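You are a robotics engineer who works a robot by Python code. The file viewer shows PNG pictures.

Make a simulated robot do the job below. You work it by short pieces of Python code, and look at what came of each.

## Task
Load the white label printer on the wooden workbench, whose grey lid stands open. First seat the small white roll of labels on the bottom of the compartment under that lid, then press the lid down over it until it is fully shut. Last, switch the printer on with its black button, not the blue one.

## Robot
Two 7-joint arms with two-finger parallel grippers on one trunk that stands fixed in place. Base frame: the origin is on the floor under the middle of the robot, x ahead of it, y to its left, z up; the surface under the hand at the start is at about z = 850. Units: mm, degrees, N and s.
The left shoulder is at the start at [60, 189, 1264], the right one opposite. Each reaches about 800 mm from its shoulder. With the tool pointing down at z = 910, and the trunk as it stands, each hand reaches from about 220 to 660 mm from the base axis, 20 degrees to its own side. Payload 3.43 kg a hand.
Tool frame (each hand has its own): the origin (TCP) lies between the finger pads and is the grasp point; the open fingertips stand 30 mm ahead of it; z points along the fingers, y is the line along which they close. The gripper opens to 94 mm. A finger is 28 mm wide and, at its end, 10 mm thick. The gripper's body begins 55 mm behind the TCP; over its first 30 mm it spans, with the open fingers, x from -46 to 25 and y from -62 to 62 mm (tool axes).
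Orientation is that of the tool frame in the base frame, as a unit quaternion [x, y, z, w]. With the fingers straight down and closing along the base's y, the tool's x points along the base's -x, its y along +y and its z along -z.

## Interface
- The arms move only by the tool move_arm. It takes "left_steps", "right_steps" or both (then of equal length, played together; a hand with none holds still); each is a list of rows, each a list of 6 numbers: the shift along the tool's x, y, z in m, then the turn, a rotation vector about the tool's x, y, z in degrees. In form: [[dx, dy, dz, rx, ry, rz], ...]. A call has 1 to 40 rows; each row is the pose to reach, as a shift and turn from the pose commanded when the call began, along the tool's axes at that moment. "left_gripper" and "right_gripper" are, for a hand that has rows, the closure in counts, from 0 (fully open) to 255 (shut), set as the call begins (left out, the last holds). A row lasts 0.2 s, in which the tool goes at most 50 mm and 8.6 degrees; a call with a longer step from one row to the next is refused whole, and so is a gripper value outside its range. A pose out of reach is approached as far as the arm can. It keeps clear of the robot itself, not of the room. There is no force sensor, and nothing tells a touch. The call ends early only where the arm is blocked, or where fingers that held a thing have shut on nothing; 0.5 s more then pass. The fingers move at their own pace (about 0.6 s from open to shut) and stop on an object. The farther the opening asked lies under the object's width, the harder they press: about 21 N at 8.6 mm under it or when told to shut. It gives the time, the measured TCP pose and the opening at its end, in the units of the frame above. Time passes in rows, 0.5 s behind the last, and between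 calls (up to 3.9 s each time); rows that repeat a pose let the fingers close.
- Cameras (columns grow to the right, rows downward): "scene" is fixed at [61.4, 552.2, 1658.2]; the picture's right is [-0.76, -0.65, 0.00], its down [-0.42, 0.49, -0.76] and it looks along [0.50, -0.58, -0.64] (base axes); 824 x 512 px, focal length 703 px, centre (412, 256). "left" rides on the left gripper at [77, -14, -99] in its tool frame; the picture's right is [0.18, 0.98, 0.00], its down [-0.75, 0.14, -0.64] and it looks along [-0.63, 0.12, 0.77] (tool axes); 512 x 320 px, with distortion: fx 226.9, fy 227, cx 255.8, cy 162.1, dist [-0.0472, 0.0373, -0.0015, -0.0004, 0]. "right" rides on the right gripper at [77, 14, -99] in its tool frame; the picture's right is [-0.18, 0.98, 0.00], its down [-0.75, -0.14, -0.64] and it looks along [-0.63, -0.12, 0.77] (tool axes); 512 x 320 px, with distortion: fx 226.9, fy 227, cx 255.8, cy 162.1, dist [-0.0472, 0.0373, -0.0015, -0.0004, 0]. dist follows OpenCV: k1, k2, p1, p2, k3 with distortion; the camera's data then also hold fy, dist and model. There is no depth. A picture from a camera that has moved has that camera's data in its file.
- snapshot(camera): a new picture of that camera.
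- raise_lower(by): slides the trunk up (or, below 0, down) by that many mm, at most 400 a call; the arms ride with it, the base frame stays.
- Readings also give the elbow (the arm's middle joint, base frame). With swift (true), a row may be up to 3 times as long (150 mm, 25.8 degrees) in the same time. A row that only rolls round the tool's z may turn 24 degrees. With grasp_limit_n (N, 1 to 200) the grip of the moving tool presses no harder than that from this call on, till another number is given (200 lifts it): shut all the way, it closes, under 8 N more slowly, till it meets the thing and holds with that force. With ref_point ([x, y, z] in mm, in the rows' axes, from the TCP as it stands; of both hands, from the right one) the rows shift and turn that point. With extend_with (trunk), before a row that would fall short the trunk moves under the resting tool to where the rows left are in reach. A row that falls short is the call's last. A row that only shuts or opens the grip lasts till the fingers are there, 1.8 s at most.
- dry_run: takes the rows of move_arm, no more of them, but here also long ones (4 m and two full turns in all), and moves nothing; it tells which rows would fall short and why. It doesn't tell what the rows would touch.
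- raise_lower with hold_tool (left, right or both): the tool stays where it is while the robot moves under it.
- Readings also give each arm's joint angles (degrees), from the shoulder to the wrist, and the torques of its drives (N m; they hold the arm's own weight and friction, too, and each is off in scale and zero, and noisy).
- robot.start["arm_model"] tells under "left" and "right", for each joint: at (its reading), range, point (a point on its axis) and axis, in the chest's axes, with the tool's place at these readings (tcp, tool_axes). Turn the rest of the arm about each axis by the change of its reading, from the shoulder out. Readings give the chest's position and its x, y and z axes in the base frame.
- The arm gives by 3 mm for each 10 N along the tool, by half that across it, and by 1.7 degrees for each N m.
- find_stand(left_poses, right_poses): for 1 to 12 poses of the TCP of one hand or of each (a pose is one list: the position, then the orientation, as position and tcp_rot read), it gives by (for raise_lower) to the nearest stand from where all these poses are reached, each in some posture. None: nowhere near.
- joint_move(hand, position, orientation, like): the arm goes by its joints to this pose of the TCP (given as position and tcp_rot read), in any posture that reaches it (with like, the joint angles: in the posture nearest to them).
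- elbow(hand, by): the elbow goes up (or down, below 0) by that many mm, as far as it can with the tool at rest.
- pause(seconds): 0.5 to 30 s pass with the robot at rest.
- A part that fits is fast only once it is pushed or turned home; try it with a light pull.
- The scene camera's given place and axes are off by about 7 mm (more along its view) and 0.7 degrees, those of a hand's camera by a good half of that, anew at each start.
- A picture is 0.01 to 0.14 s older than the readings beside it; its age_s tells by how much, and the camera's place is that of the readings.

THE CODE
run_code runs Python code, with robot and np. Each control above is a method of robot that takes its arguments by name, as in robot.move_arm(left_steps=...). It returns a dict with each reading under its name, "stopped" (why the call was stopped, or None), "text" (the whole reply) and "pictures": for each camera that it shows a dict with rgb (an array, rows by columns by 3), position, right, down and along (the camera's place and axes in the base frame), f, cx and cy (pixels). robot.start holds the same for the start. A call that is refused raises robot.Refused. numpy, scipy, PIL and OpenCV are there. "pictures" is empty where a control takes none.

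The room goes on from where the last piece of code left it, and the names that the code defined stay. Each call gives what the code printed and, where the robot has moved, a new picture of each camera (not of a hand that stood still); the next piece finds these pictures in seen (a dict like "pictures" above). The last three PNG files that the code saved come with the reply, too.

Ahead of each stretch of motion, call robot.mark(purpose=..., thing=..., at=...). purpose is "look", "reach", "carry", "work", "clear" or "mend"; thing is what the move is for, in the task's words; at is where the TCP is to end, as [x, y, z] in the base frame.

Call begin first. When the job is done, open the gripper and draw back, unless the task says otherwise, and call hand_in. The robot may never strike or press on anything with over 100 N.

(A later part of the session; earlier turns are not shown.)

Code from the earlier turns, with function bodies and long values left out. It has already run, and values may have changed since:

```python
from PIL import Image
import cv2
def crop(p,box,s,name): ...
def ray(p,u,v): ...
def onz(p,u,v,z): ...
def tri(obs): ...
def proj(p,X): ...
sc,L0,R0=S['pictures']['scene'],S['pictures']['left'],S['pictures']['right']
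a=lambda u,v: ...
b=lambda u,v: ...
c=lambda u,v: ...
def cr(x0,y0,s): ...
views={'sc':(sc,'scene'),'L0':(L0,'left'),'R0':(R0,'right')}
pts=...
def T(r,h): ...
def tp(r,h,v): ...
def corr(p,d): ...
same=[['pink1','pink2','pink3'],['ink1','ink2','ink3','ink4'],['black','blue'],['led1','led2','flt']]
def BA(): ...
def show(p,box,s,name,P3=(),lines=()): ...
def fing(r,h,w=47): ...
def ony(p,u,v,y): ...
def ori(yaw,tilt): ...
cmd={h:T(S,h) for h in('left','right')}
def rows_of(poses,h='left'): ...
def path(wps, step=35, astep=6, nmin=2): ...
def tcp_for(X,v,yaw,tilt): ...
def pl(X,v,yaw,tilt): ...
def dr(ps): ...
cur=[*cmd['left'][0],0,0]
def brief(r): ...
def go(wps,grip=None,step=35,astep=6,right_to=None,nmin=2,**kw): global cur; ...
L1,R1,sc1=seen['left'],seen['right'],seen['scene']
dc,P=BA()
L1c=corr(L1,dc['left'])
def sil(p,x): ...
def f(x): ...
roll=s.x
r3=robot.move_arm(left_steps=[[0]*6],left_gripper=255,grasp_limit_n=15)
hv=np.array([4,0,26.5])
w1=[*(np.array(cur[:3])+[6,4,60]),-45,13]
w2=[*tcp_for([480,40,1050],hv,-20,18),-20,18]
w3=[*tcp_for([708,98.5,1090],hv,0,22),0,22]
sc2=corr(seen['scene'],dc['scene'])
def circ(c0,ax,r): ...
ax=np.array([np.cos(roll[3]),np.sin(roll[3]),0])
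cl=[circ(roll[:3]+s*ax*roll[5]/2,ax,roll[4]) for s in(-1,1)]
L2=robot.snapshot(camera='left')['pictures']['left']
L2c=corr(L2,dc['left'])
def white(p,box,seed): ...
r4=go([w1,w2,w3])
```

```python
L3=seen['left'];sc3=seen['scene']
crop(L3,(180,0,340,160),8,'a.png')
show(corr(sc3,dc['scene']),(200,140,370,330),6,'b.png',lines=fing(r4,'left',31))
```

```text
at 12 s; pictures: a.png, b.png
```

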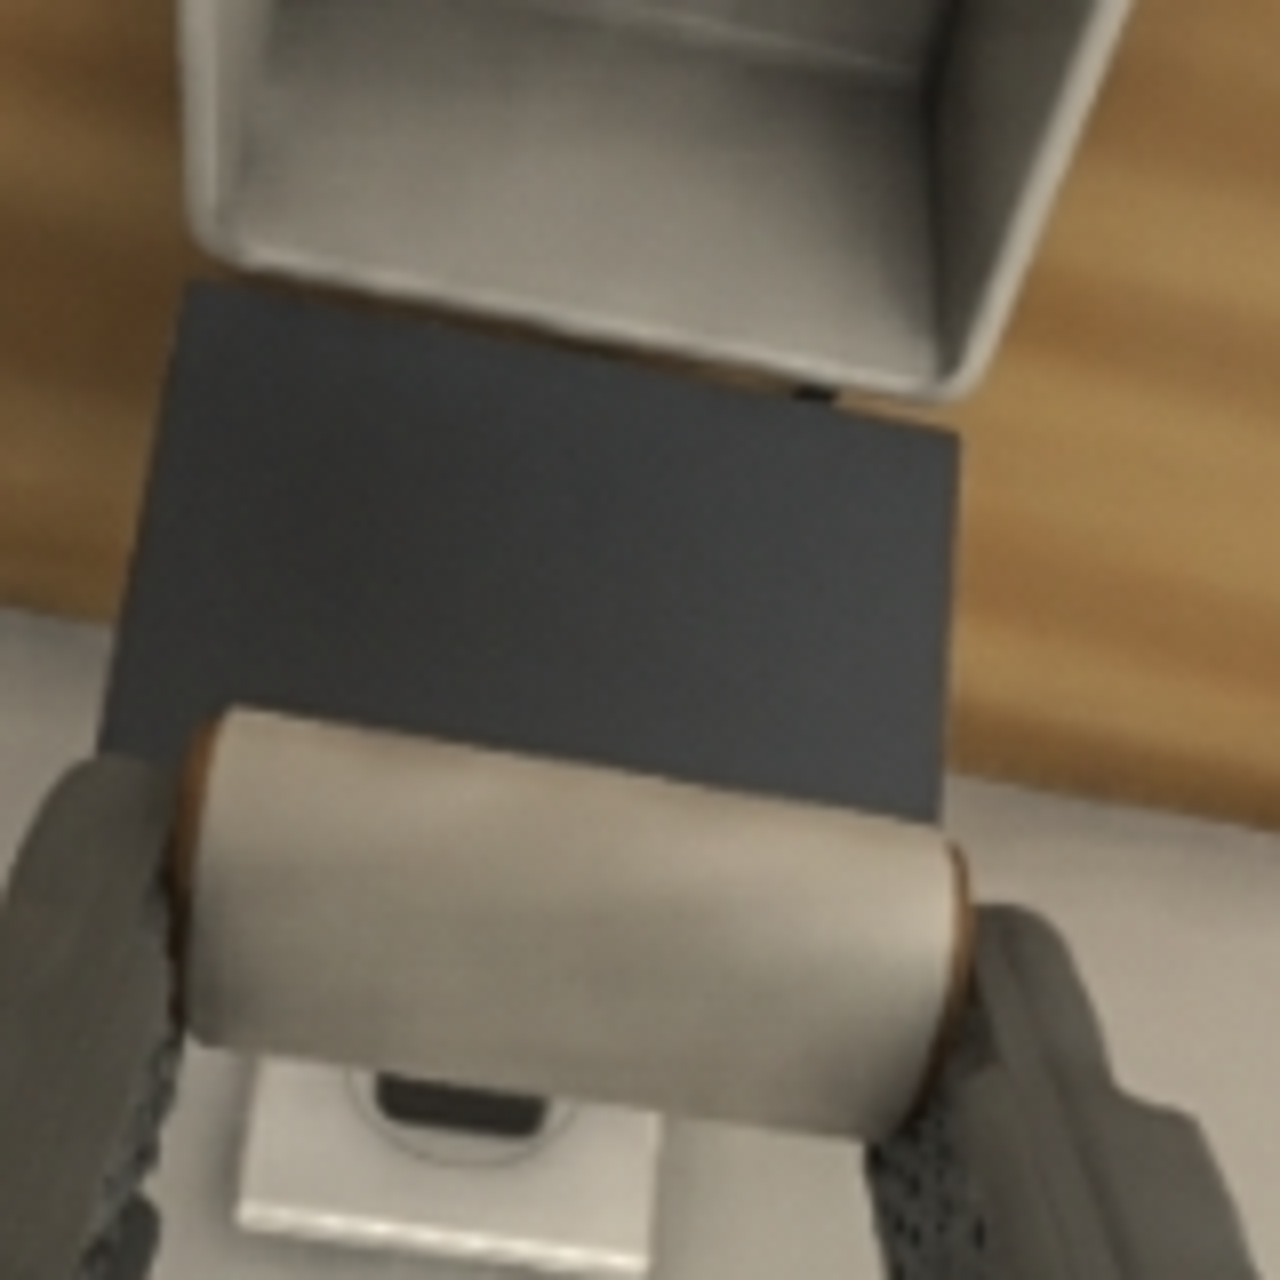

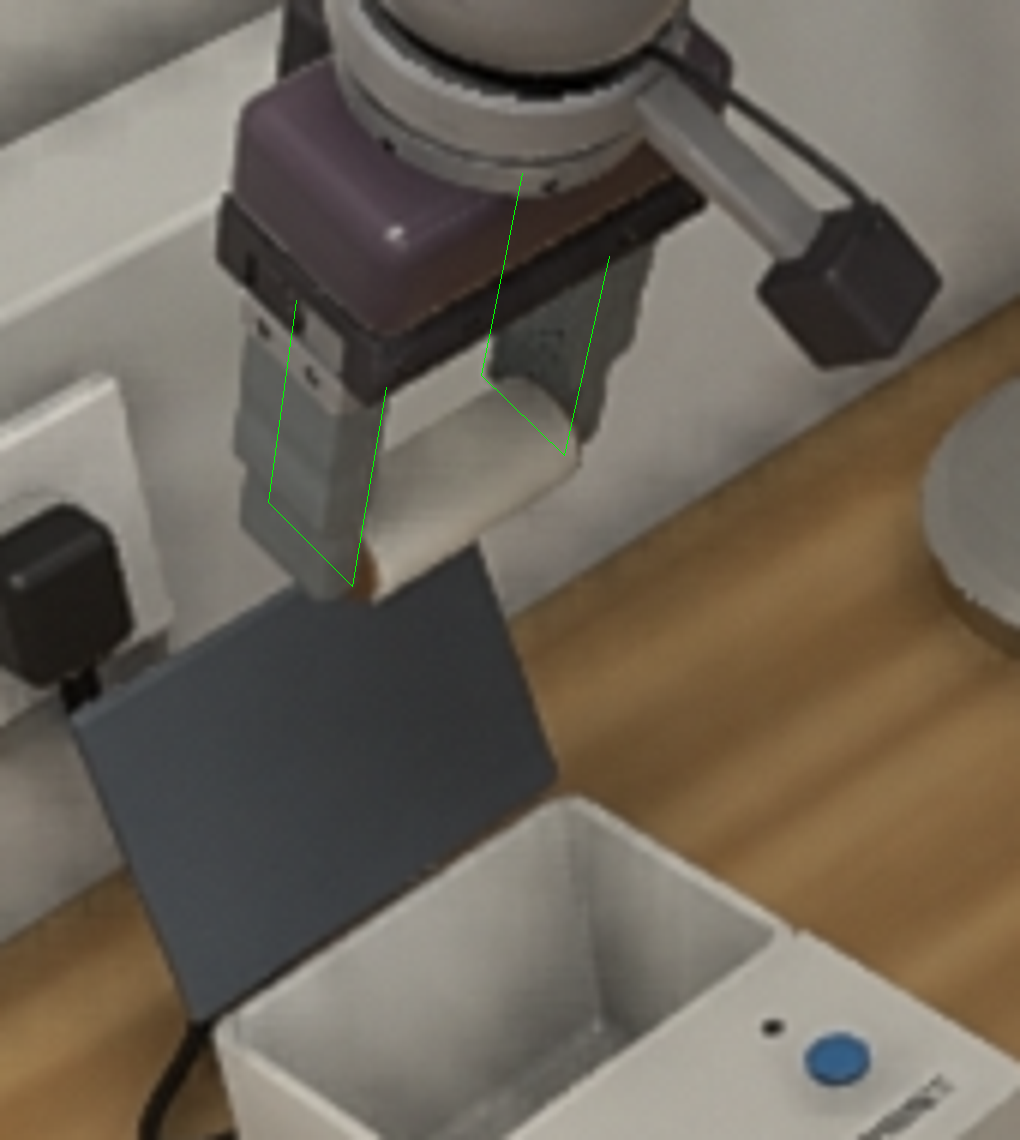

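```python
M=cr(180,0,8);N=cr(200,140,6)
views['L3']=(L3,'left');views['L2']=(L2,'left')
pts['pink4']+=[('L2',cr(170,70,7)(298,758))]
pts['lidRb']=[('sc',N(559,775)),('L3',M(188,280))]
pts['lidLb']=[('sc',N(201,1024)),('L3',M(961,432))];same.append(['lidRb','lidLb'])
dc,P=BA()
scc=corr(sc,dc['scene']);L3c=corr(L3,dc['left']);zt=np.mean([P[n][2] for n in same[3]]);print(zt)
def onx(p,u,v,x):
    o,d=ray(p,u,v); return o+d*(x-o[0])/d[0]
for n,uv in dict(Rout=(180,10),Rout2=(187,200),Rin=(210,10),Rin2=(217,200),Lin=(1100,10),Lin2=(965,340),Lout=(1131,10),Lout2=(998,350),Bin=(400,275),Bin2=(850,366),Bout=(850,393)).items(): print(n,onz(L3c,*M(*uv),zt))
xb=onz(L3c,*M(850,366),zt)[0]
print('floor',onx(L3c,*M(920,82),xb),onx(L3c,*M(700,32),xb),onx(scc,*N(602,1022),xb))
for n,uv in dict(in_fl=(412,682),in_fr=(699,478),in_bl=(243,560),in_br=(527,372)).items(): print(n,onz(scc,*a(*uv),zt))
L0c=corr(L0,dc['left']);print(onz(L0c,*c(255,790),zt),onz(L0c,*c(635,838),zt))
print('lid top',ony(scc,*N(74,724),P['lidLb'][1]),ony(scc,*a(433,110),P['lidRb'][1]))
print('wall foot',onz(L3c,*M(1100,797),849),'plug',tri([(scc,*N(65,560)),(L3c,*M(462,1100))]))
p,R=T(r4,'left');print('roll in tool',[R.inv().apply(ony(L3c,*M(*uv),y)-p) for uv,y in[((207,876),69),((915,990),129.5)]])
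X,e=tri([(L3c,*M(575,935)),(scc,*N(447,492))]);print(R.inv().apply(X-p),e)
```

```text
cost 43.18066661008285 102 {'scene': array([ 5.18,  1.3 , 10.79,  0.57, -0.88,  0.78]), 'left': array([ 4.18,  4.08, -5.58, -0.47,  0.42,  0.3 ]), 'right': array([-3.86, -0.44,  6.9 , -0.07,  0.09, -0.72])}
black [628.67 129.69 938.35] [1.36 0.99 1.38]
blue [628.77  70.09 938.42] [1.46 0.99 1.36]
led1 [652.72 129.49 933.32] [1.45 1.05 1.38]
led2 [653.45  68.97 933.03] [1.61 1.24 1.42]
flt [591.79 159.12 933.05] [1.24 0.89 1.34]
stamp [511.46 -70.12 909.86] [1.27 1.09 1.79]
pink1 [ 415.63 -144.37  847.84] [0.98 0.99 1.26]
pink2 [ 427.03 -271.18  847.68] [1.19 1.3  1.33]
pink3 [ 351.07 -278.16  847.52] [1.04 1.26 1.33]
ink1 [451.11  80.26 861.77] [1.04 0.74 1.32]
ink2 [450.91 179.61 861.9 ] [1.09 0.81 1.4 ]
ink3 [389.23 179.64 861.76] [1.06 0.83 1.42]
ink4 [389.4   80.38 861.9 ] [0.95 0.68 1.32]
spot [488.   110.97 851.15] [1.14 0.8  1.42]
pink4 [ 339.42 -151.18  847.33] [0.86 0.98 1.23]
frt [593.88  41.16 932.59] [1.47 0.98 1.32]
lidRb [762.53  41.51 936.31] [1.83 0.85 2.31]
lidLb [761.11 159.44 936.14] [1.57 0.75 2.23]
933.0002368898399
Rout [727.57  41.06 933.  ]
Rout2 [752.74  41.3  933.  ]
Rin [726.74  44.94 933.  ]
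Rin2 [751.83  45.54 933.  ]
Lin [702.82 156.79 933.  ]
Lin2 [748.98 155.7  933.  ]
Lout [702.01 160.58 933.  ]
Lout2 [749.41 161.01 933.  ]
Bin [757.36  72.11 933.  ]
Bin2 [756.85 140.34 933.  ]
Bout [761.19 141.65 933.  ]
floor [756.85 153.18 851.45] [756.85 114.   851.94] [756.85  44.46 852.83]
in_fl [677.96 155.89 933.  ]
in_fr [676.52  44.58 933.  ]
in_bl [754.78 155.21 933.  ]
in_br [753.33  44.87 933.  ]
[675.91  44.42 933.  ] [675.16 155.42 933.  ]
lid top [ 784.15  159.44 1018.68] [ 783.11   41.51 1019.  ]
wall foot [914.2  254.87 849.  ] plug (array([876.58, 101.25, 991.43]), array([3.34, 3.34]))
roll in tool [array([ -3.37, -30.45,  41.76]), array([ 6.17, 30.11, 24.42])]
[ 7.17  1.44 24.14] [0.77 0.77]
at 12 s; pictures: none, as the robot has not moved
```

```python
robot.mark(purpose='carry',thing='small white roll of labels',at=[715,100.3,894])
r5=robot.raise_lower(by=-135)
cmd['left']=(cmd['left'][0]+[0,0,-135],cmd['left'][1]);cmd['right']=(cmd['right'][0]+[0,0,-135],cmd['right'][1]);cur[2]-=135
brief(r5)
ps=path([cur,[713,100.3,950,0,21.3],[715.5,100.3,894,0,21]],step=15);print(len(ps),robot.dry_run(left_steps=rows_of(ps))['text'])
```

```text
stopped None
time_s 13.9
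left_position [700.0, 98.6, 984.2]
left_tcp_rot [-0.002, 0.981, 0.0, 0.192]
left_width 61.1
left_joint angles [-9.1, 70.5, -13.1, 53.1, -4.7, 47.7, 11.8]
left_joint torques [0.42, -18.7, -11.5, -5.67, -0.08, -0.52, -0.03]
left_elbow [356.7, 144.7, 1238.9]
right_position [339.2, -250.4, 1095.5]
chest position [1.2, -0.6, 1127.8]
err [-1.78  0.1   3.13] [-0.04 -0.15  0.23]
8 every row is in reach
at 14 s; pictures: scene, right, left
```

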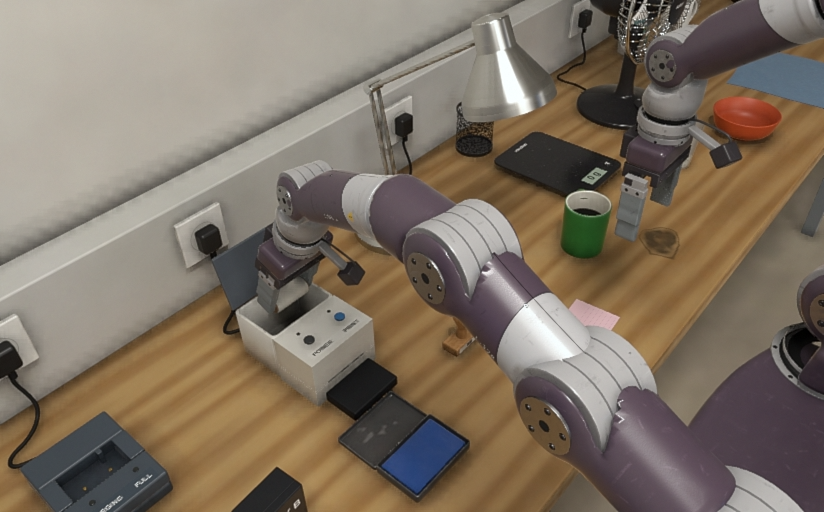

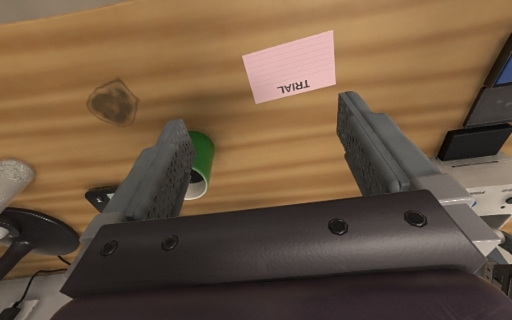

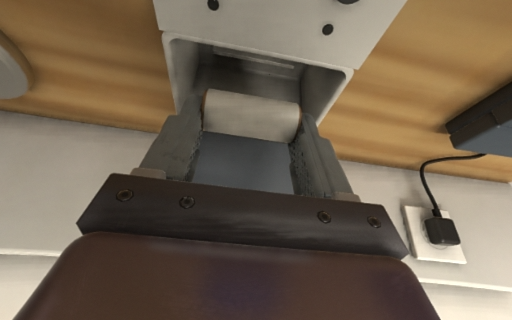

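```python
L4=seen['left'];L4c=corr(L4,dc['left'])
box=lambda x0,x1,y0,y1,z:[[x0,y0,z],[x1,y0,z],[x1,y1,z],[x0,y1,z],[x0,y0,z]]
show(L4c,(140,0,380,150),6,'a.png',lines=[box(676,756,45,156,933),box(676,756,45,156,852)],P3=[P['led1'],P['led2']])
im=L4['rgb'][20:120,160:350].astype(float);im=np.clip((im/255)**.8*400,0,255).astype(np.uint8)
Image.fromarray(im).resize((190*7,700),Image.BICUBIC).save('b.png')
```

```text
at 14 s; pictures: a.png, b.png
```

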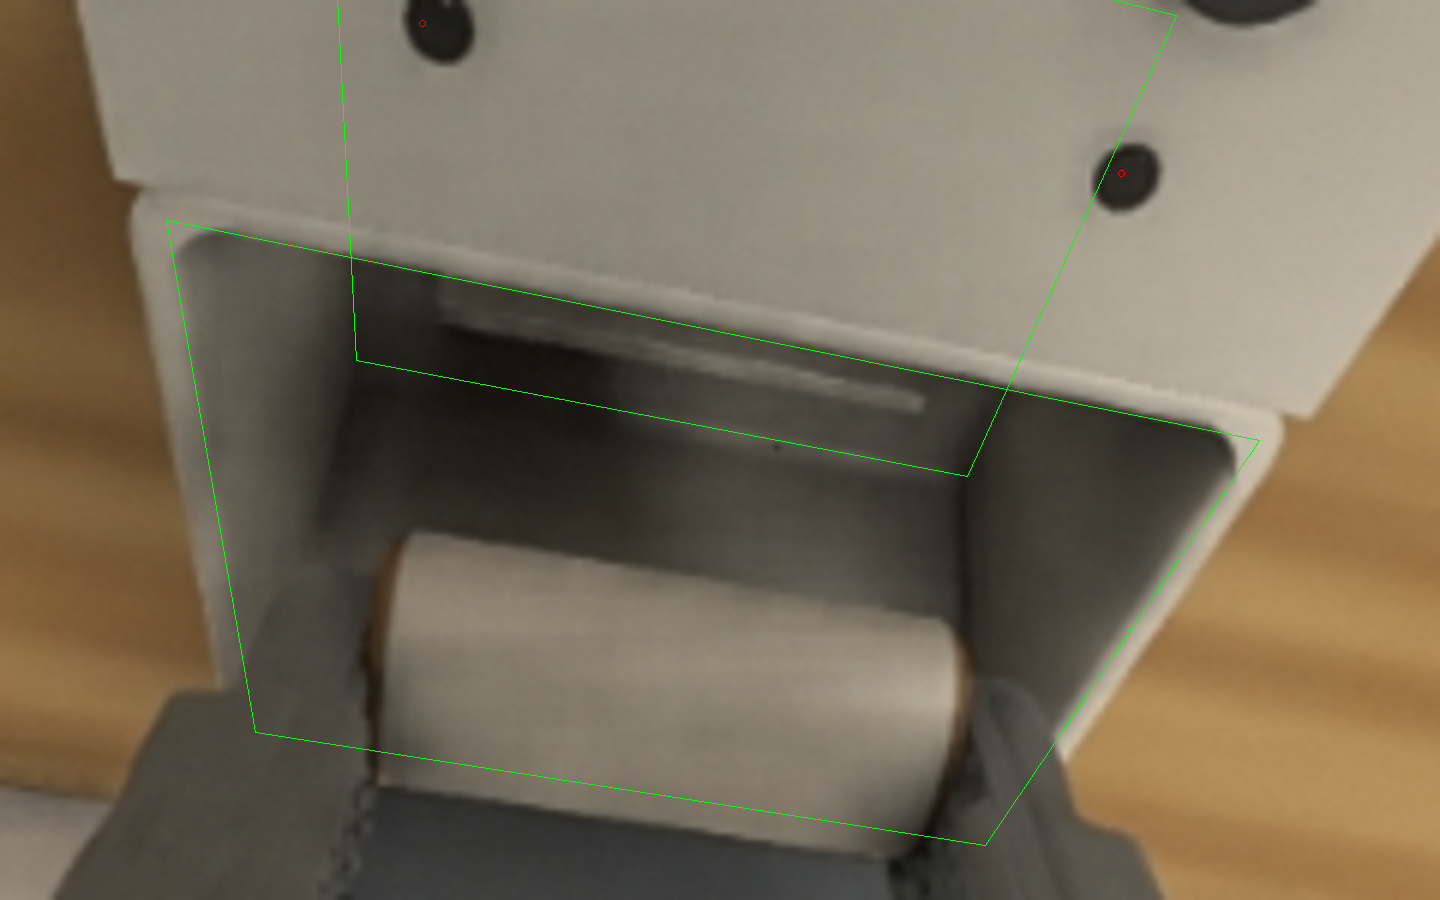

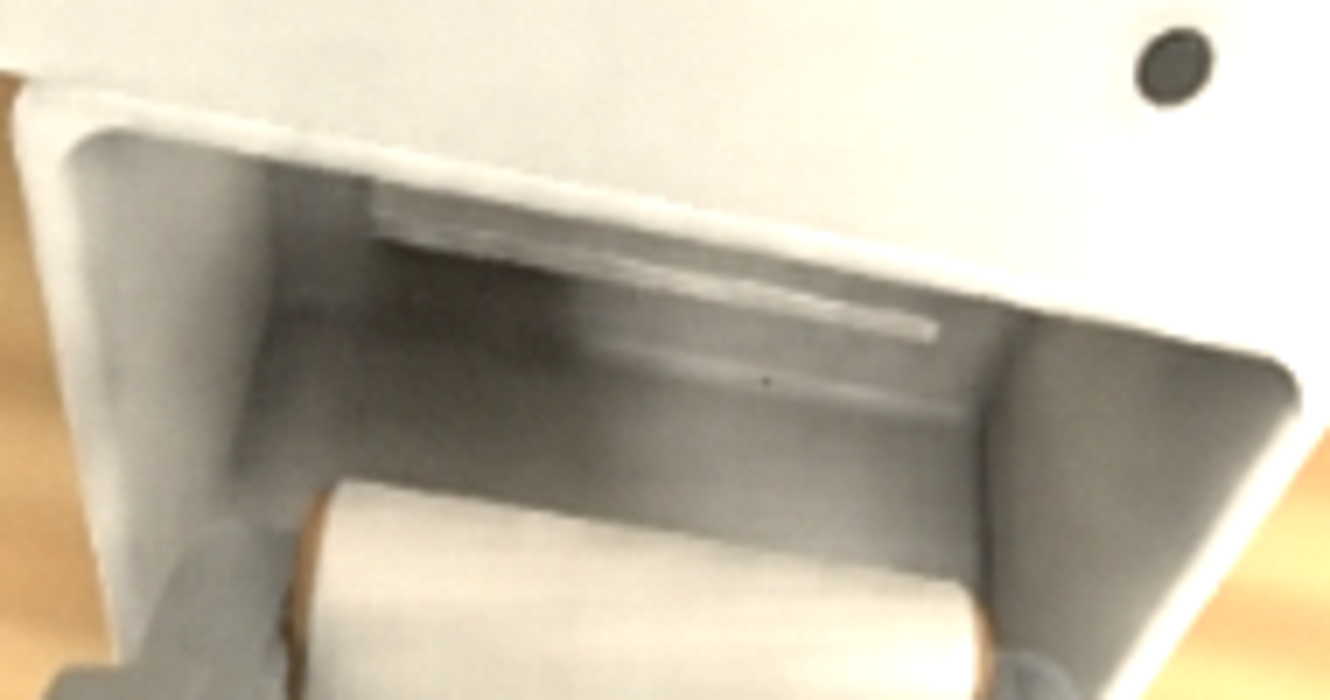

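```python
O=cr(140,0,6)
for z in(853,857):print('rib',onz(L4c,*O(445,312),z),onz(L4c,*O(922,404),z))
print('rim',[onz(L4c,*O(*uv),933) for uv in[(178,262),(235,600),(1228,480),(1090,690),(300,245),(1180,420)]])
r6=go([[711.5,100.2,950,0,20.6],[713.5,100.2,900,0,20.2]],step=15)
```

```text
rib [742.26  60.27 853.  ] [741.93 142.56 853.  ]
rib [739.15  60.82 857.  ] [738.83 141.45 857.  ]
rim [array([680.25,  45.38, 933.  ]), array([727.96,  45.28, 933.  ]), array([681.59, 155.59, 933.  ]), array([717.64, 155.97, 933.  ]), array([675.83,  57.39, 933.  ]), array([675.58, 146.88, 933.  ])]
stopped None
time_s 15.8
left_position [711.4, 99.9, 901.5]
left_tcp_rot [-0.002, 0.984, -0.001, 0.179]
left_width 61.1
left_joint angles [-8.5, 83.4, -11.6, 39.7, -3.9, 48.0, 10.9]
left_joint torques [0.49, -20.31, -11.83, -5.17, -0.06, -0.55, -0.04]
left_elbow [378.9, 142.7, 1164.3]
right_position [339.6, -250.4, 1095.0]
chest position [1.7, -0.7, 1127.7]
err [-2.1 -0.3  1.5] [-0.15 -0.42  0.21]
at 16 s; pictures: scene, left
```

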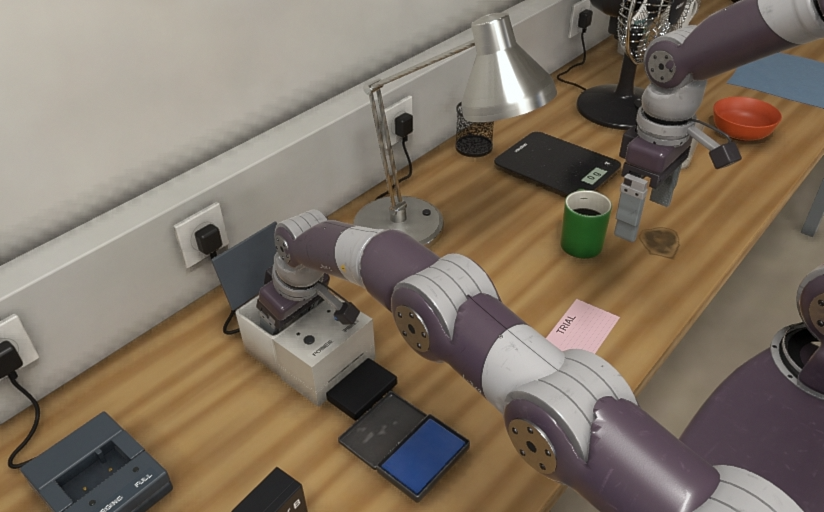

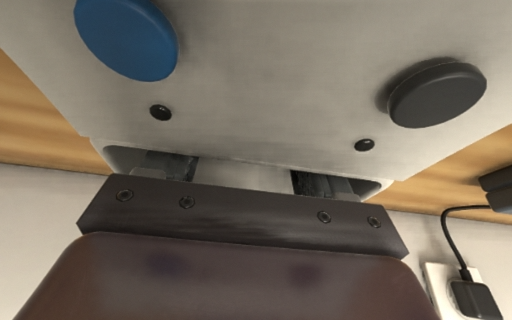

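```python
L5=seen['left'];views['L4']=(L4,'left');views['L5']=(L5,'left')
pts['led1']+=[('L4',O(1126,177)),('L5',(364,144.5))];pts['led2']+=[('L4',O(439,25)),('L5',(160.5,112))]
pts['black']+=[('L5',(438.5,99))];pts['blue']+=[('L5',(124,32))]
same[3]=['flt','frt'];same.append(['led1','led2'])
dc,P=BA();L5c=corr(L5,dc['left']);scc=corr(sc,dc['scene'])
show(L5c,(0,0,512,240),3,'a.png',lines=[box(676,756,45,156,933),circ(P['black'],np.array([0,0,1.]),9),circ(P['blue'],np.array([0,0,1.]),9)],P3=[P['led1'],P['led2']])
crop(seen['scene'],(210,220,400,400),6,'b.png')
print(tp(r6,'left',[23,0,-54]),L5c['position'])
```

```text
cost 66.63971823268349 114 {'scene': array([ 5.82,  0.55, 10.61,  0.5 , -0.91,  0.67]), 'left': array([ 3.09,  5.1 , -6.17, -0.23,  0.66,  0.29]), 'right': array([-4.2 , -0.17,  6.75,  0.04,  0.24, -0.76])}
black [626.39 130.66 939.24] [0.72 0.65 0.95]
blue [625.65  70.55 939.6 ] [0.9  0.46 1.07]
led1 [651.71 131.22 933.81] [0.79 0.59 0.95]
led2 [653.4   69.76 932.76] [0.82 0.48 0.96]
flt [590.3  160.04 933.37] [0.95 0.65 1.16]
stamp [510.48 -69.24 910.29] [1.21 0.94 1.77]
pink1 [ 414.69 -143.46  848.56] [0.93 0.8  1.23]
pink2 [ 426.34 -270.15  848.44] [1.18 1.15 1.3 ]
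pink3 [ 350.54 -277.33  848.28] [1.03 1.15 1.3 ]
ink1 [449.7   80.88 862.92] [0.82 0.51 1.19]
ink2 [449.26 180.22 863.05] [0.77 0.62 1.24]
ink3 [387.65 180.1  862.92] [0.81 0.73 1.29]
ink4 [388.07  80.83 863.1 ] [0.75 0.5  1.19]
spot [486.42 111.71 852.34] [0.89 0.51 1.28]
pink4 [ 338.64 -150.45  848.09] [0.82 0.88 1.19]
frt [592.85  42.   932.94] [1.3  0.66 1.14]
lidRb [762.99  41.11 934.68] [1.65 0.78 1.9 ]
lidLb [761.15 159.76 934.6 ] [1.47 0.7  1.83]
[670.86  99.87 943.94] [600.18  89.83 974.96]
at 16 s; pictures: a.png, b.png
```

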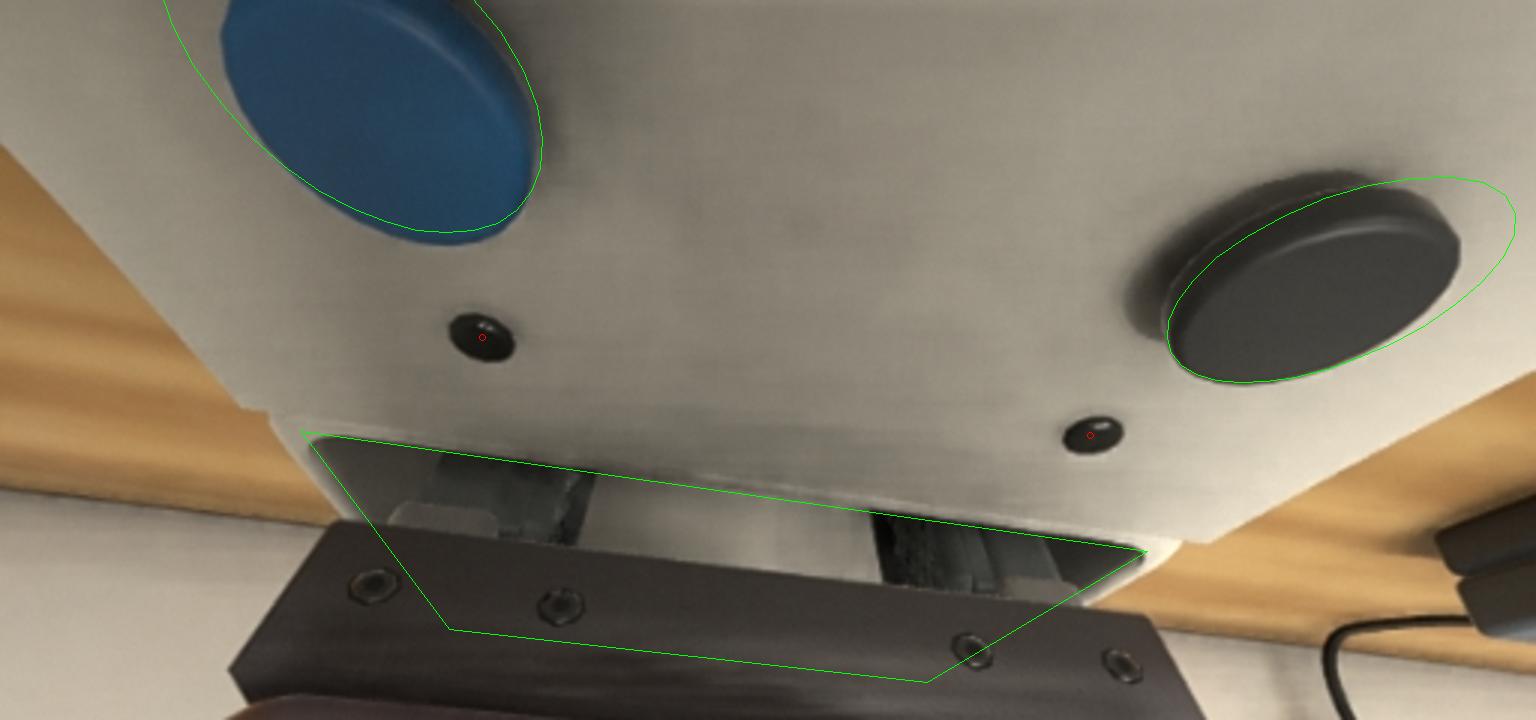

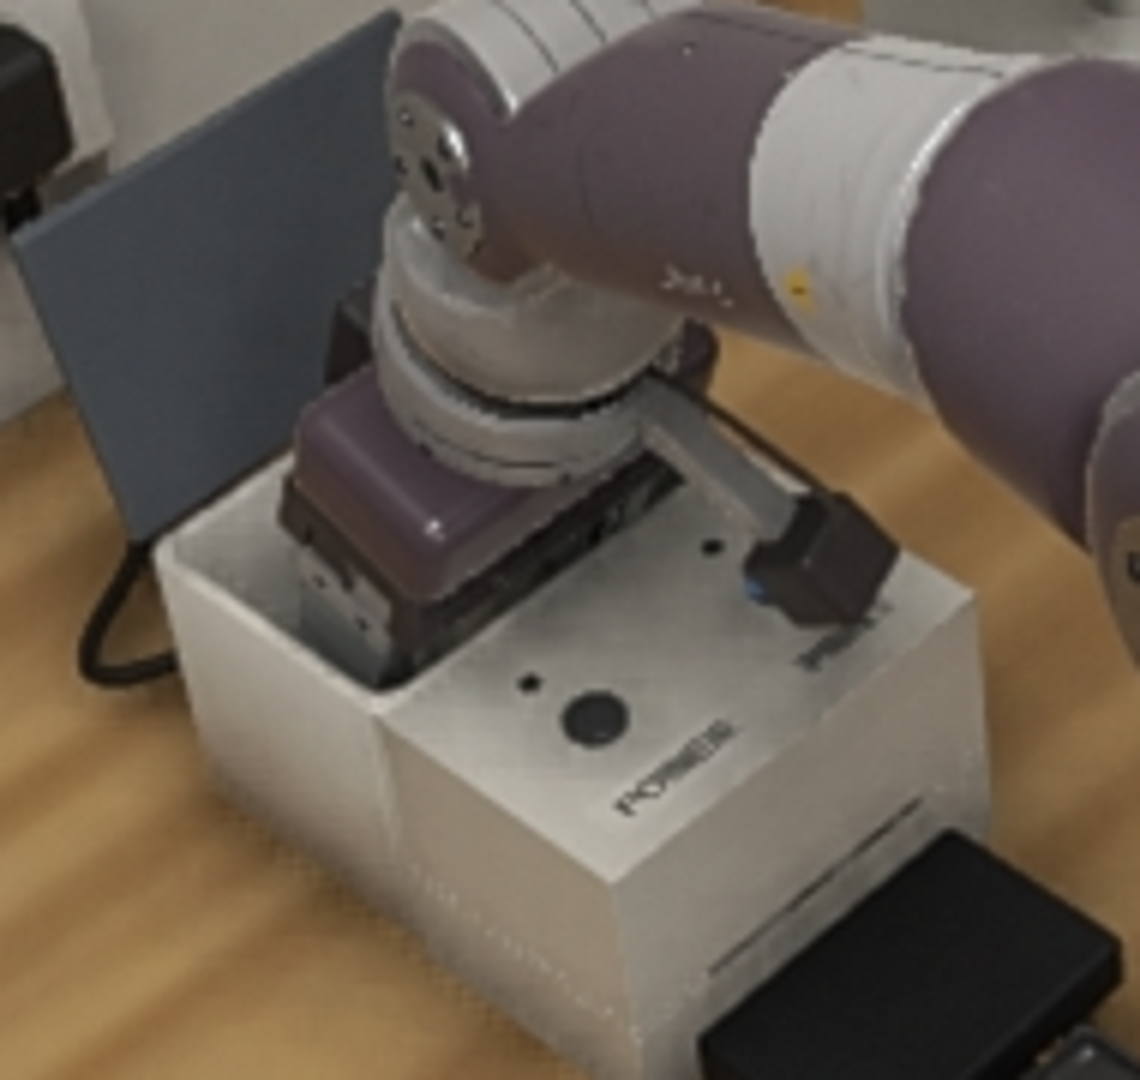

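```python
r7=go([[715,100.5,891.8,0,20.2]],step=4)
if r7['stopped'] is None and r7['left_position'][2]<896.5:
    robot.mark(purpose='clear',thing='small white roll of labels',at=[700,100.5,990])
    r8=robot.move_arm(left_steps=[[0]*6],left_gripper=60);brief(r8)
```

```text
stopped None
time_s 16.9
left_position [713.4, 101.3, 894.1]
left_tcp_rot [0.0, 0.985, 0.002, 0.175]
left_width 61.1
left_joint angles [-8.6, 87.1, -12.3, 34.4, -3.9, 51.0, 10.5]
left_joint torques [0.72, -19.94, -11.79, -4.44, -0.11, -0.96, 0.01]
left_elbow [376.2, 141.4, 1144.6]
right_position [339.1, -250.5, 1095.0]
chest position [0.8, -0.7, 1127.7]
err [-1.6  0.8  2.3] [0.23 0.05 0.04]
stopped None
time_s 17.5
left_position [714.0, 102.1, 893.7]
left_tcp_rot [-0.001, 0.984, -0.001, 0.176]
left_width 72.5
left_joint angles [-8.4, 86.5, -12.1, 35.6, -3.6, 49.8, 10.3]
left_joint torques [0.28, -20.2, -11.97, -5.15, -0.08, -0.49, 0.01]
left_elbow [378.5, 142.6, 1145.0]
right_position [339.5, -250.4, 1095.0]
chest position [1.6, -0.7, 1127.7]
err [-1.   1.6  1.9] [-0.13 -0.08  0.09]
at 18 s; pictures: scene, left
```

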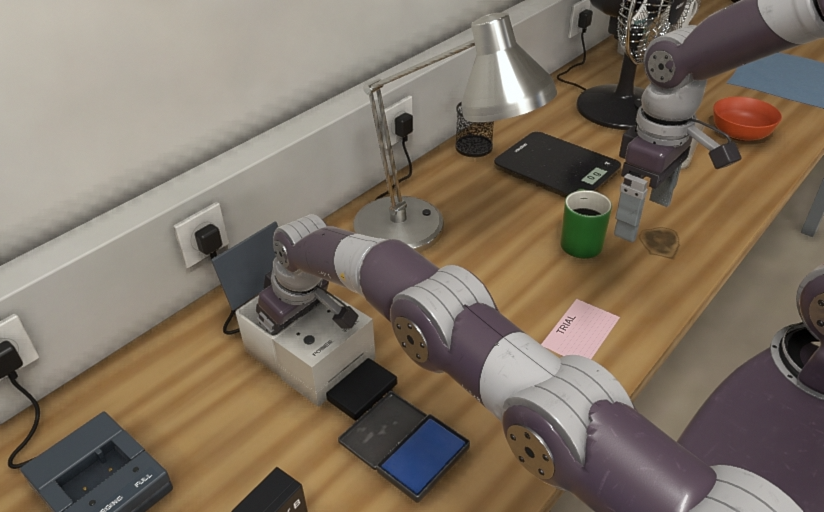

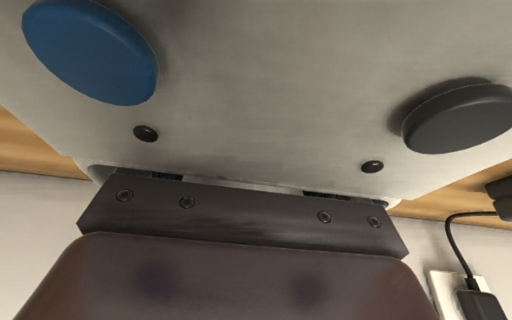

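```python
W=[[711,100,950,0,20.6],[703,100,990,0,22],[690,100,1045,0,24]]
d=robot.dry_run(left_steps=rows_of(path([cur]+W,step=22)));print(d['text'])
if d['every row is in reach']:
    robot.mark(purpose='clear',thing='small white roll of labels',at=W[-1][:3])
    r9=go(W,step=22)
```

```text
every row is in reach
at 18 s; pictures: scene
```

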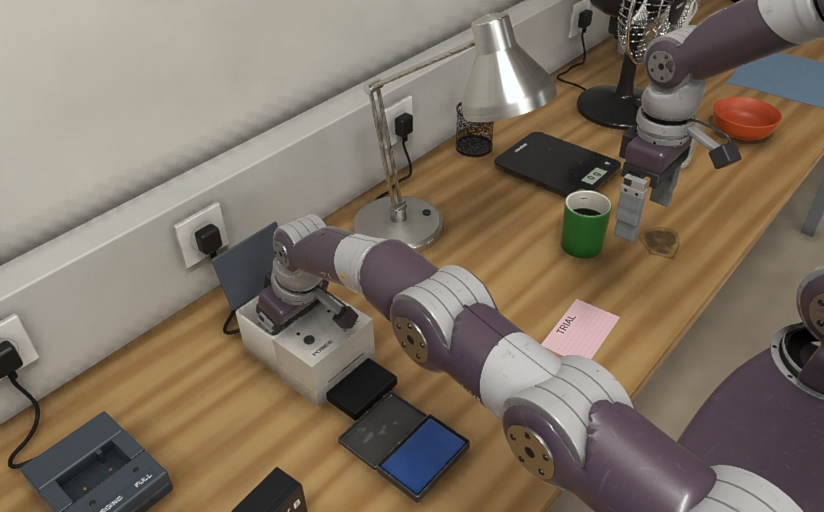

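```python
robot.mark(purpose='clear',thing='small white roll of labels',at=W[-1][:3])
r9=go(W,step=22)
L6=robot.snapshot(camera='left')['pictures']['left'];L6c=corr(L6,dc['left'])
sc6=corr(robot.snapshot(camera='scene')['pictures']['scene'],dc['scene'])
cl=[circ(np.array([717,101+s*32,865.5]),np.array([0,1.,0]),13.4) for s in(-1,1)]
show(L6c,(150,0,370,190),6,'a.png',lines=[box(676,756,45,156,933)]+cl)
show(sc6,(200,210,390,410),6,'b.png',lines=cl)
```

```text
stopped None
time_s 20.2
left_position [687.7, 101.5, 1047.4]
left_tcp_rot [0.001, 0.978, 0.001, 0.209]
left_width 72.5
left_joint angles [-9.3, 60.2, -11.3, 59.0, -5.3, 48.2, 11.9]
left_joint torques [0.25, -18.2, -11.24, -5.76, -0.1, -0.49, 0.0]
left_elbow [335.2, 144.2, 1284.0]
right_position [340.8, -250.1, 1094.8]
chest position [1.7, -0.6, 1127.7]
err [-2.3  1.5  2.4] [ 0.14 -0.13 -0.09]
at 20 s; pictures: scene, left, a.png, b.png
```

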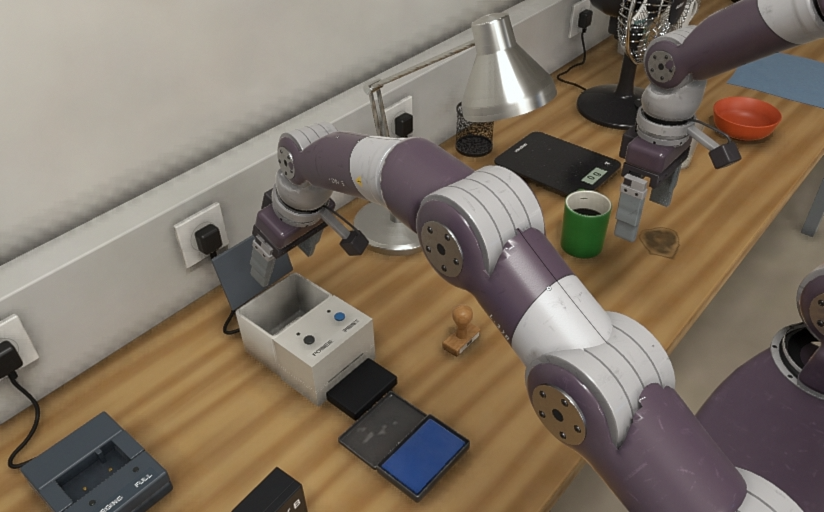

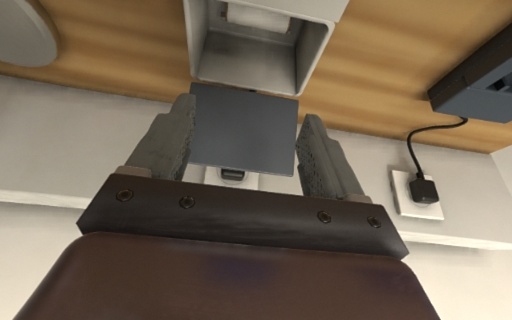

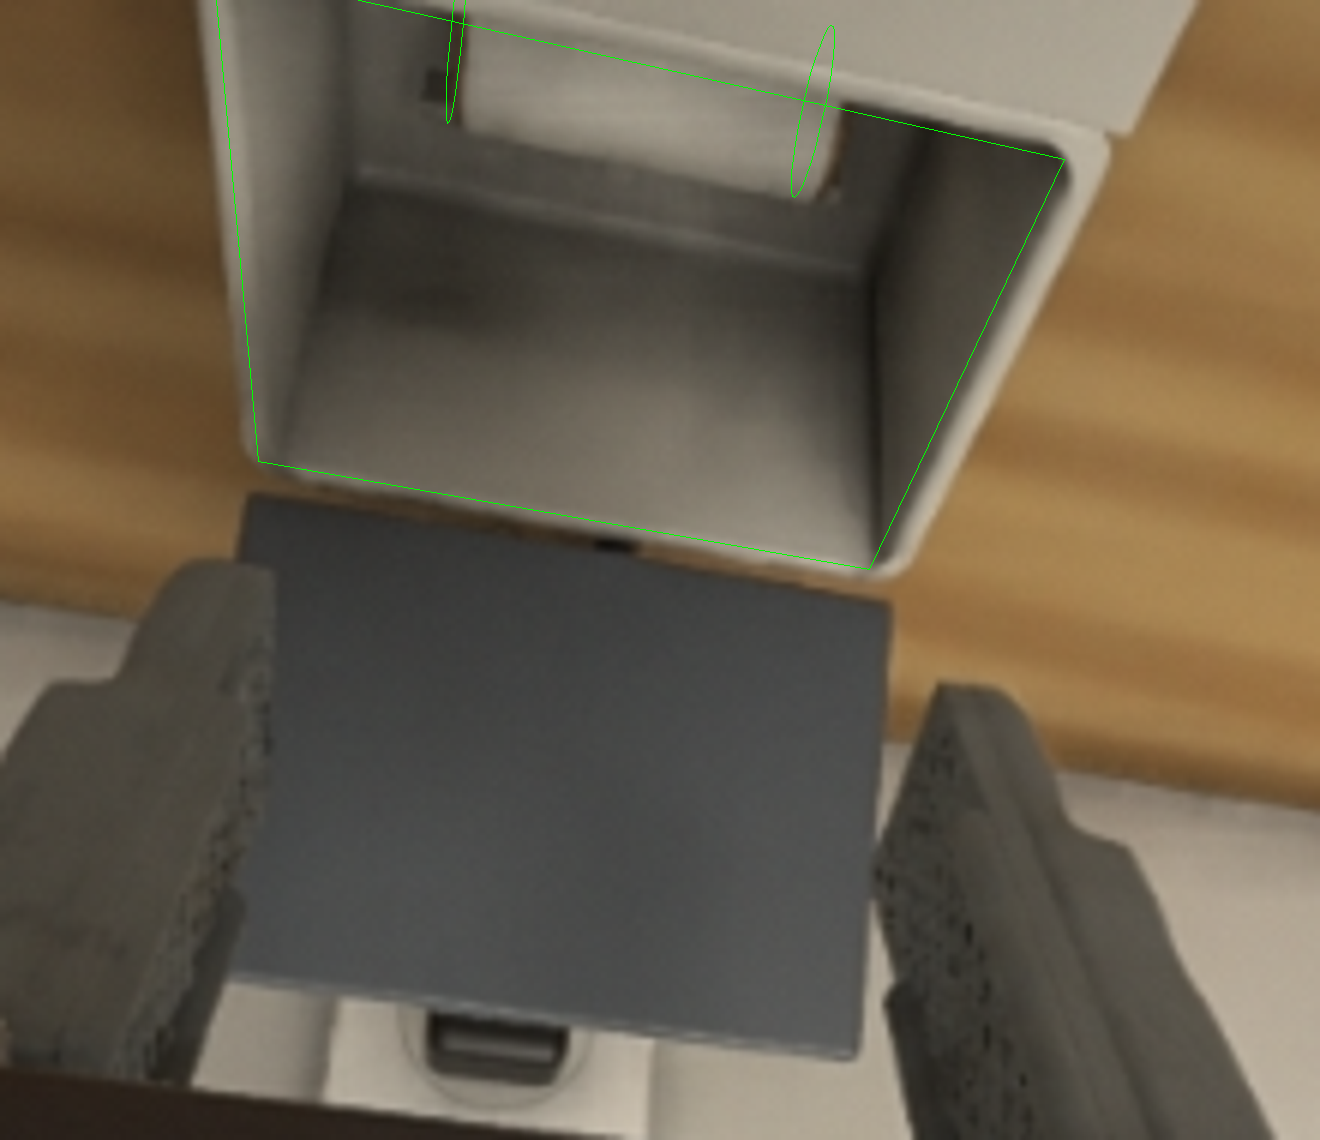

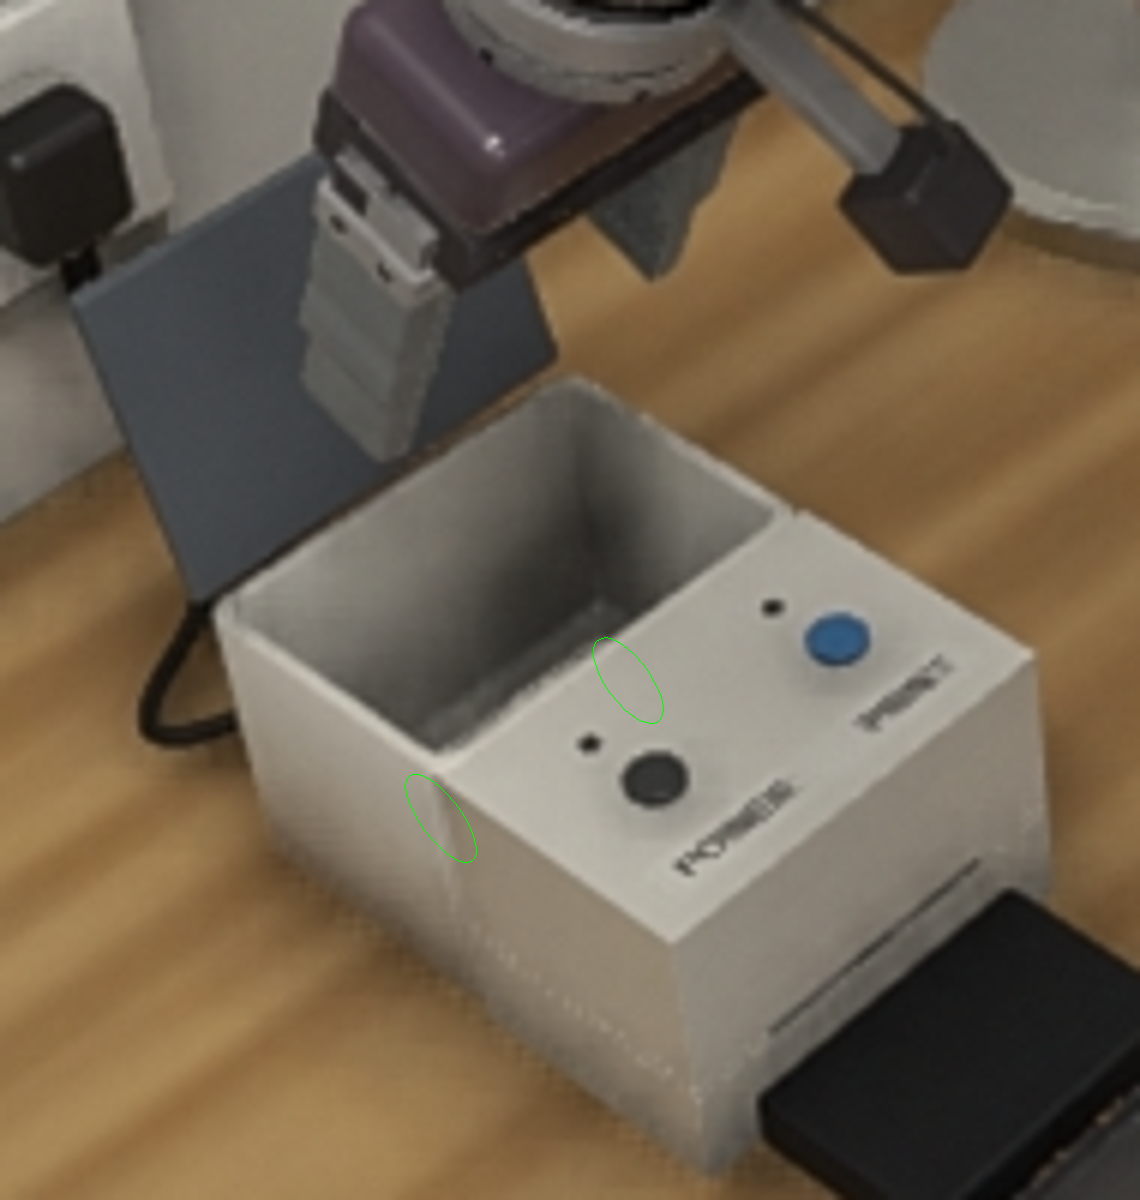

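```python
Q=cr(150,0,6);U=cr(200,210,6)
print('top in',tri([(sc6,*U(82,308)),(L6c,*Q(858,1050))]))
print('top out',tri([(sc6,*U(70,298)),(L6c,*Q(856,1063))]))
print('bot L',tri([(sc6,*U(203,603)),(L6c,*Q(892,603))]))
print('bot R',tri([(sc6,*U(559,355)),(L6c,*Q(247,492))]))
print('top R',tri([(sc6,*a(430,105)),(L6c,*Q(175,975))]))
```

```text
top in (array([ 779.33,  160.57, 1019.21]), array([0.06, 0.06]))
top out (array([ 782.68,  161.16, 1020.5 ]), array([0.35, 0.35]))
bot L (array([757.59, 160.92, 937.66]), array([0.58, 0.58]))
bot R (array([758.5 ,  43.74, 938.44]), array([0.3, 0.3]))
top R (array([ 779.4 ,   45.7 , 1022.52]), array([1.04, 1.04]))
at 20 s; pictures: none, as the robot has not moved
```

```python
off=np.array([-2,1.2,2.2]);Y=101.0;Kt=[14,0,30]
def wk(x,z,th,y=Y): return [*(tcp_for([x,y,z],Kt,0,th)-off),0,th]
def lidK(phi,th,ov=18,gap=0):
    f,t=np.radians(phi),np.radians(th);e=np.array([-np.cos(f),np.sin(f)]);n=np.array([np.sin(f),np.cos(f)])
    C_=np.array([760,935.])+87.5*e+2*n
    if th+phi>=90: return C_+ov*np.array([np.sin(t),-np.cos(t)])+gap*np.array([np.cos(t),np.sin(t)])
    return C_-ov*e+gap*n
W=[wk(740,1036,37),wk(789,1033,47),wk(*lidK(105,47,gap=2.5),47)]
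arc=[wk(*lidK(ph,th,gap=g_),th) for ph,th,g_ in[(90,42.5,2.5),(75,38,2.5),(60,33.5,2.5),(45,29,2),(30,25,1.5),(15,22,1),(0,20,-1.5)]]
ps=path([cur]+W,step=22);print(len(ps),robot.dry_run(left_steps=rows_of(ps+path([W[-1]]+arc,step=12)))['text'])
d=robot.dry_run(left_steps=rows_of(ps))
if d['text'].startswith('every row'):
    robot.mark(purpose='reach',thing='grey lid',at=W[-1][:3])
    r10=go(W,grip=255,step=22)
    print(tp(r10,'left',Kt))
    s_=corr(robot.snapshot(camera='scene')['pictures']['scene'],dc['scene']);crop(s_,(180,170,390,370),6,'a.png')
```

```text
8 every row is in reach
stopped None
time_s 22.5
left_position [787.1, 100.5, 1038.4]
left_tcp_rot [-0.001, 0.917, 0.001, 0.399]
left_width 0.1
left_joint angles [-8.7, 75.6, -11.9, 39.1, -12.6, 31.1, 16.9]
left_joint torques [0.69, -20.19, -12.92, -5.99, -0.08, -0.91, -0.05]
left_elbow [367.0, 141.0, 1205.1]
right_position [340.3, -250.1, 1094.9]
chest position [1.5, -0.7, 1127.7]
err [-1.96  0.7   1.35] [ 0.06 -0.03  0.15]
[ 799.51  100.56 1007.71]
at 22 s; pictures: scene, left, a.png
```

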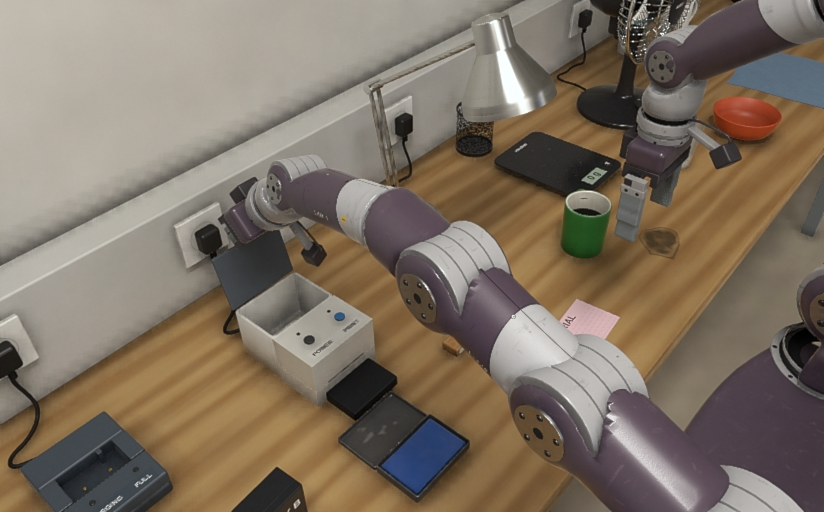

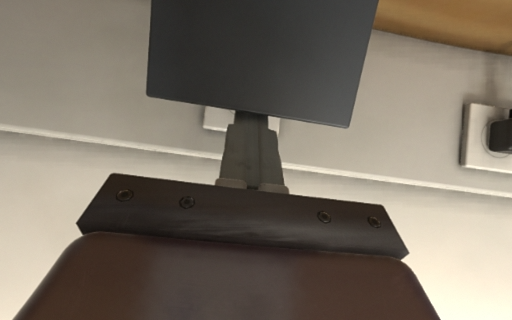

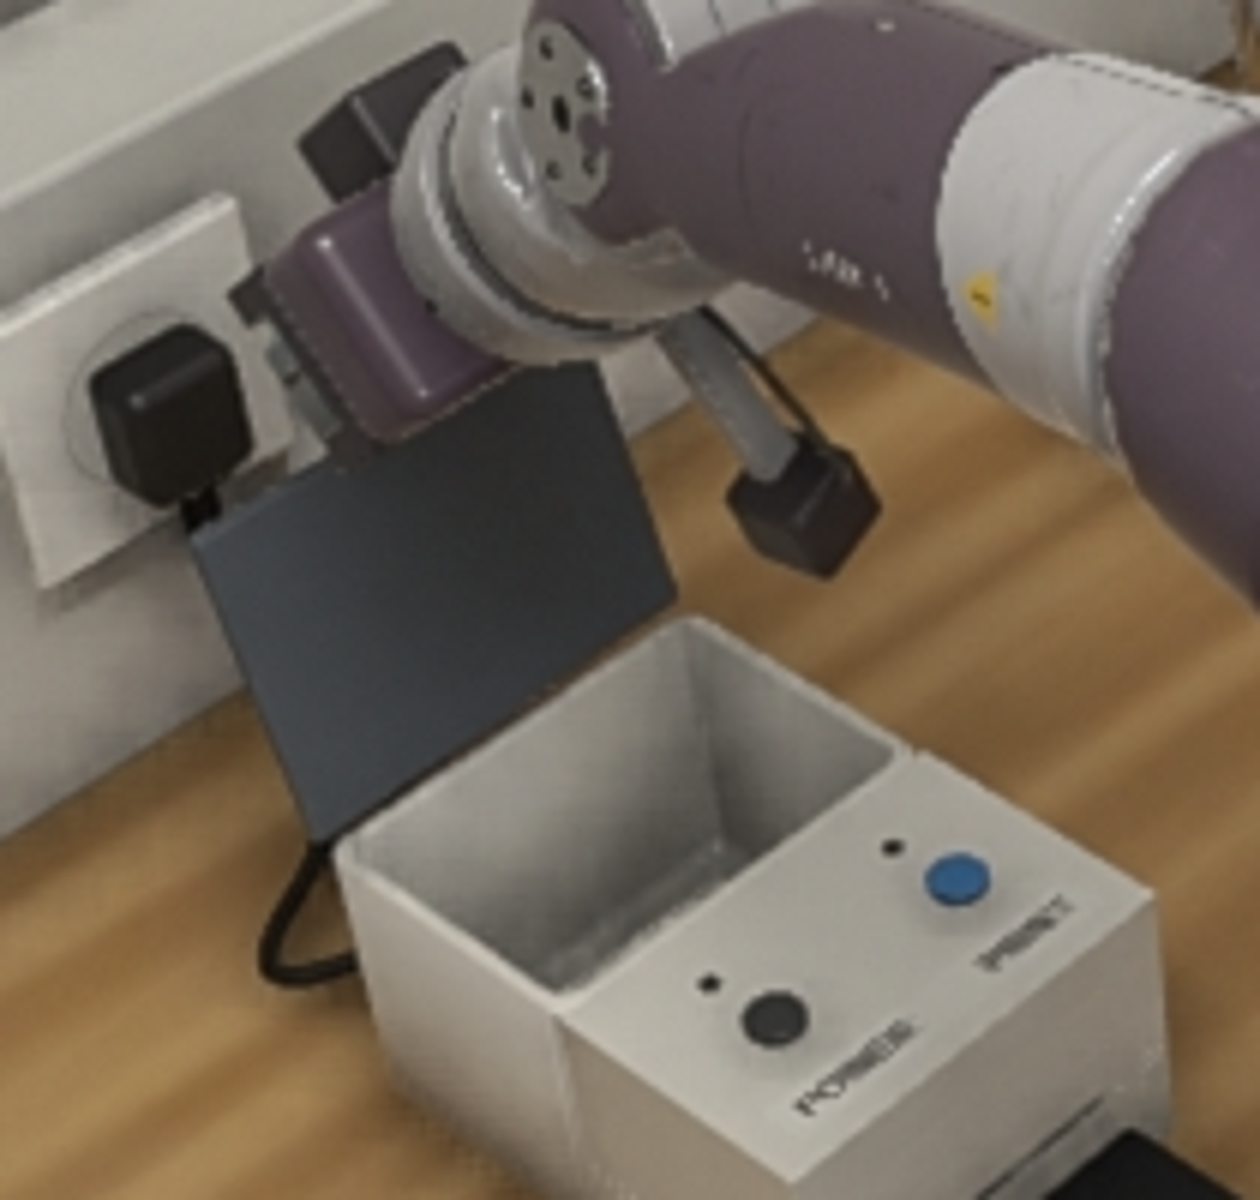

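```python
L7=corr(seen['left'],dc['left']);p,R=T(r10,'left')
X,e=tri([(sc6,*U(70,298)),(L6c,*Q(856,1063)),(L7,349,128)]);print(X,e,R.inv().apply(X-p))
X,e=tri([(sc6,*a(430,105)),(L7,145.5,95.5)]);print(X,e,R.inv().apply(X-p))
show(L7,(130,60,370,210),5,'a.png',lines=fing(r10,'left',10))
```

```text
[ 784.67  160.46 1019.31] [0.36 1.48 1.24] [15.56 59.95 11.39]
[ 783.59   41.35 1020.04] [0.88 0.88] [ 15.88 -59.16   9.79]
at 22 s; pictures: a.png
```

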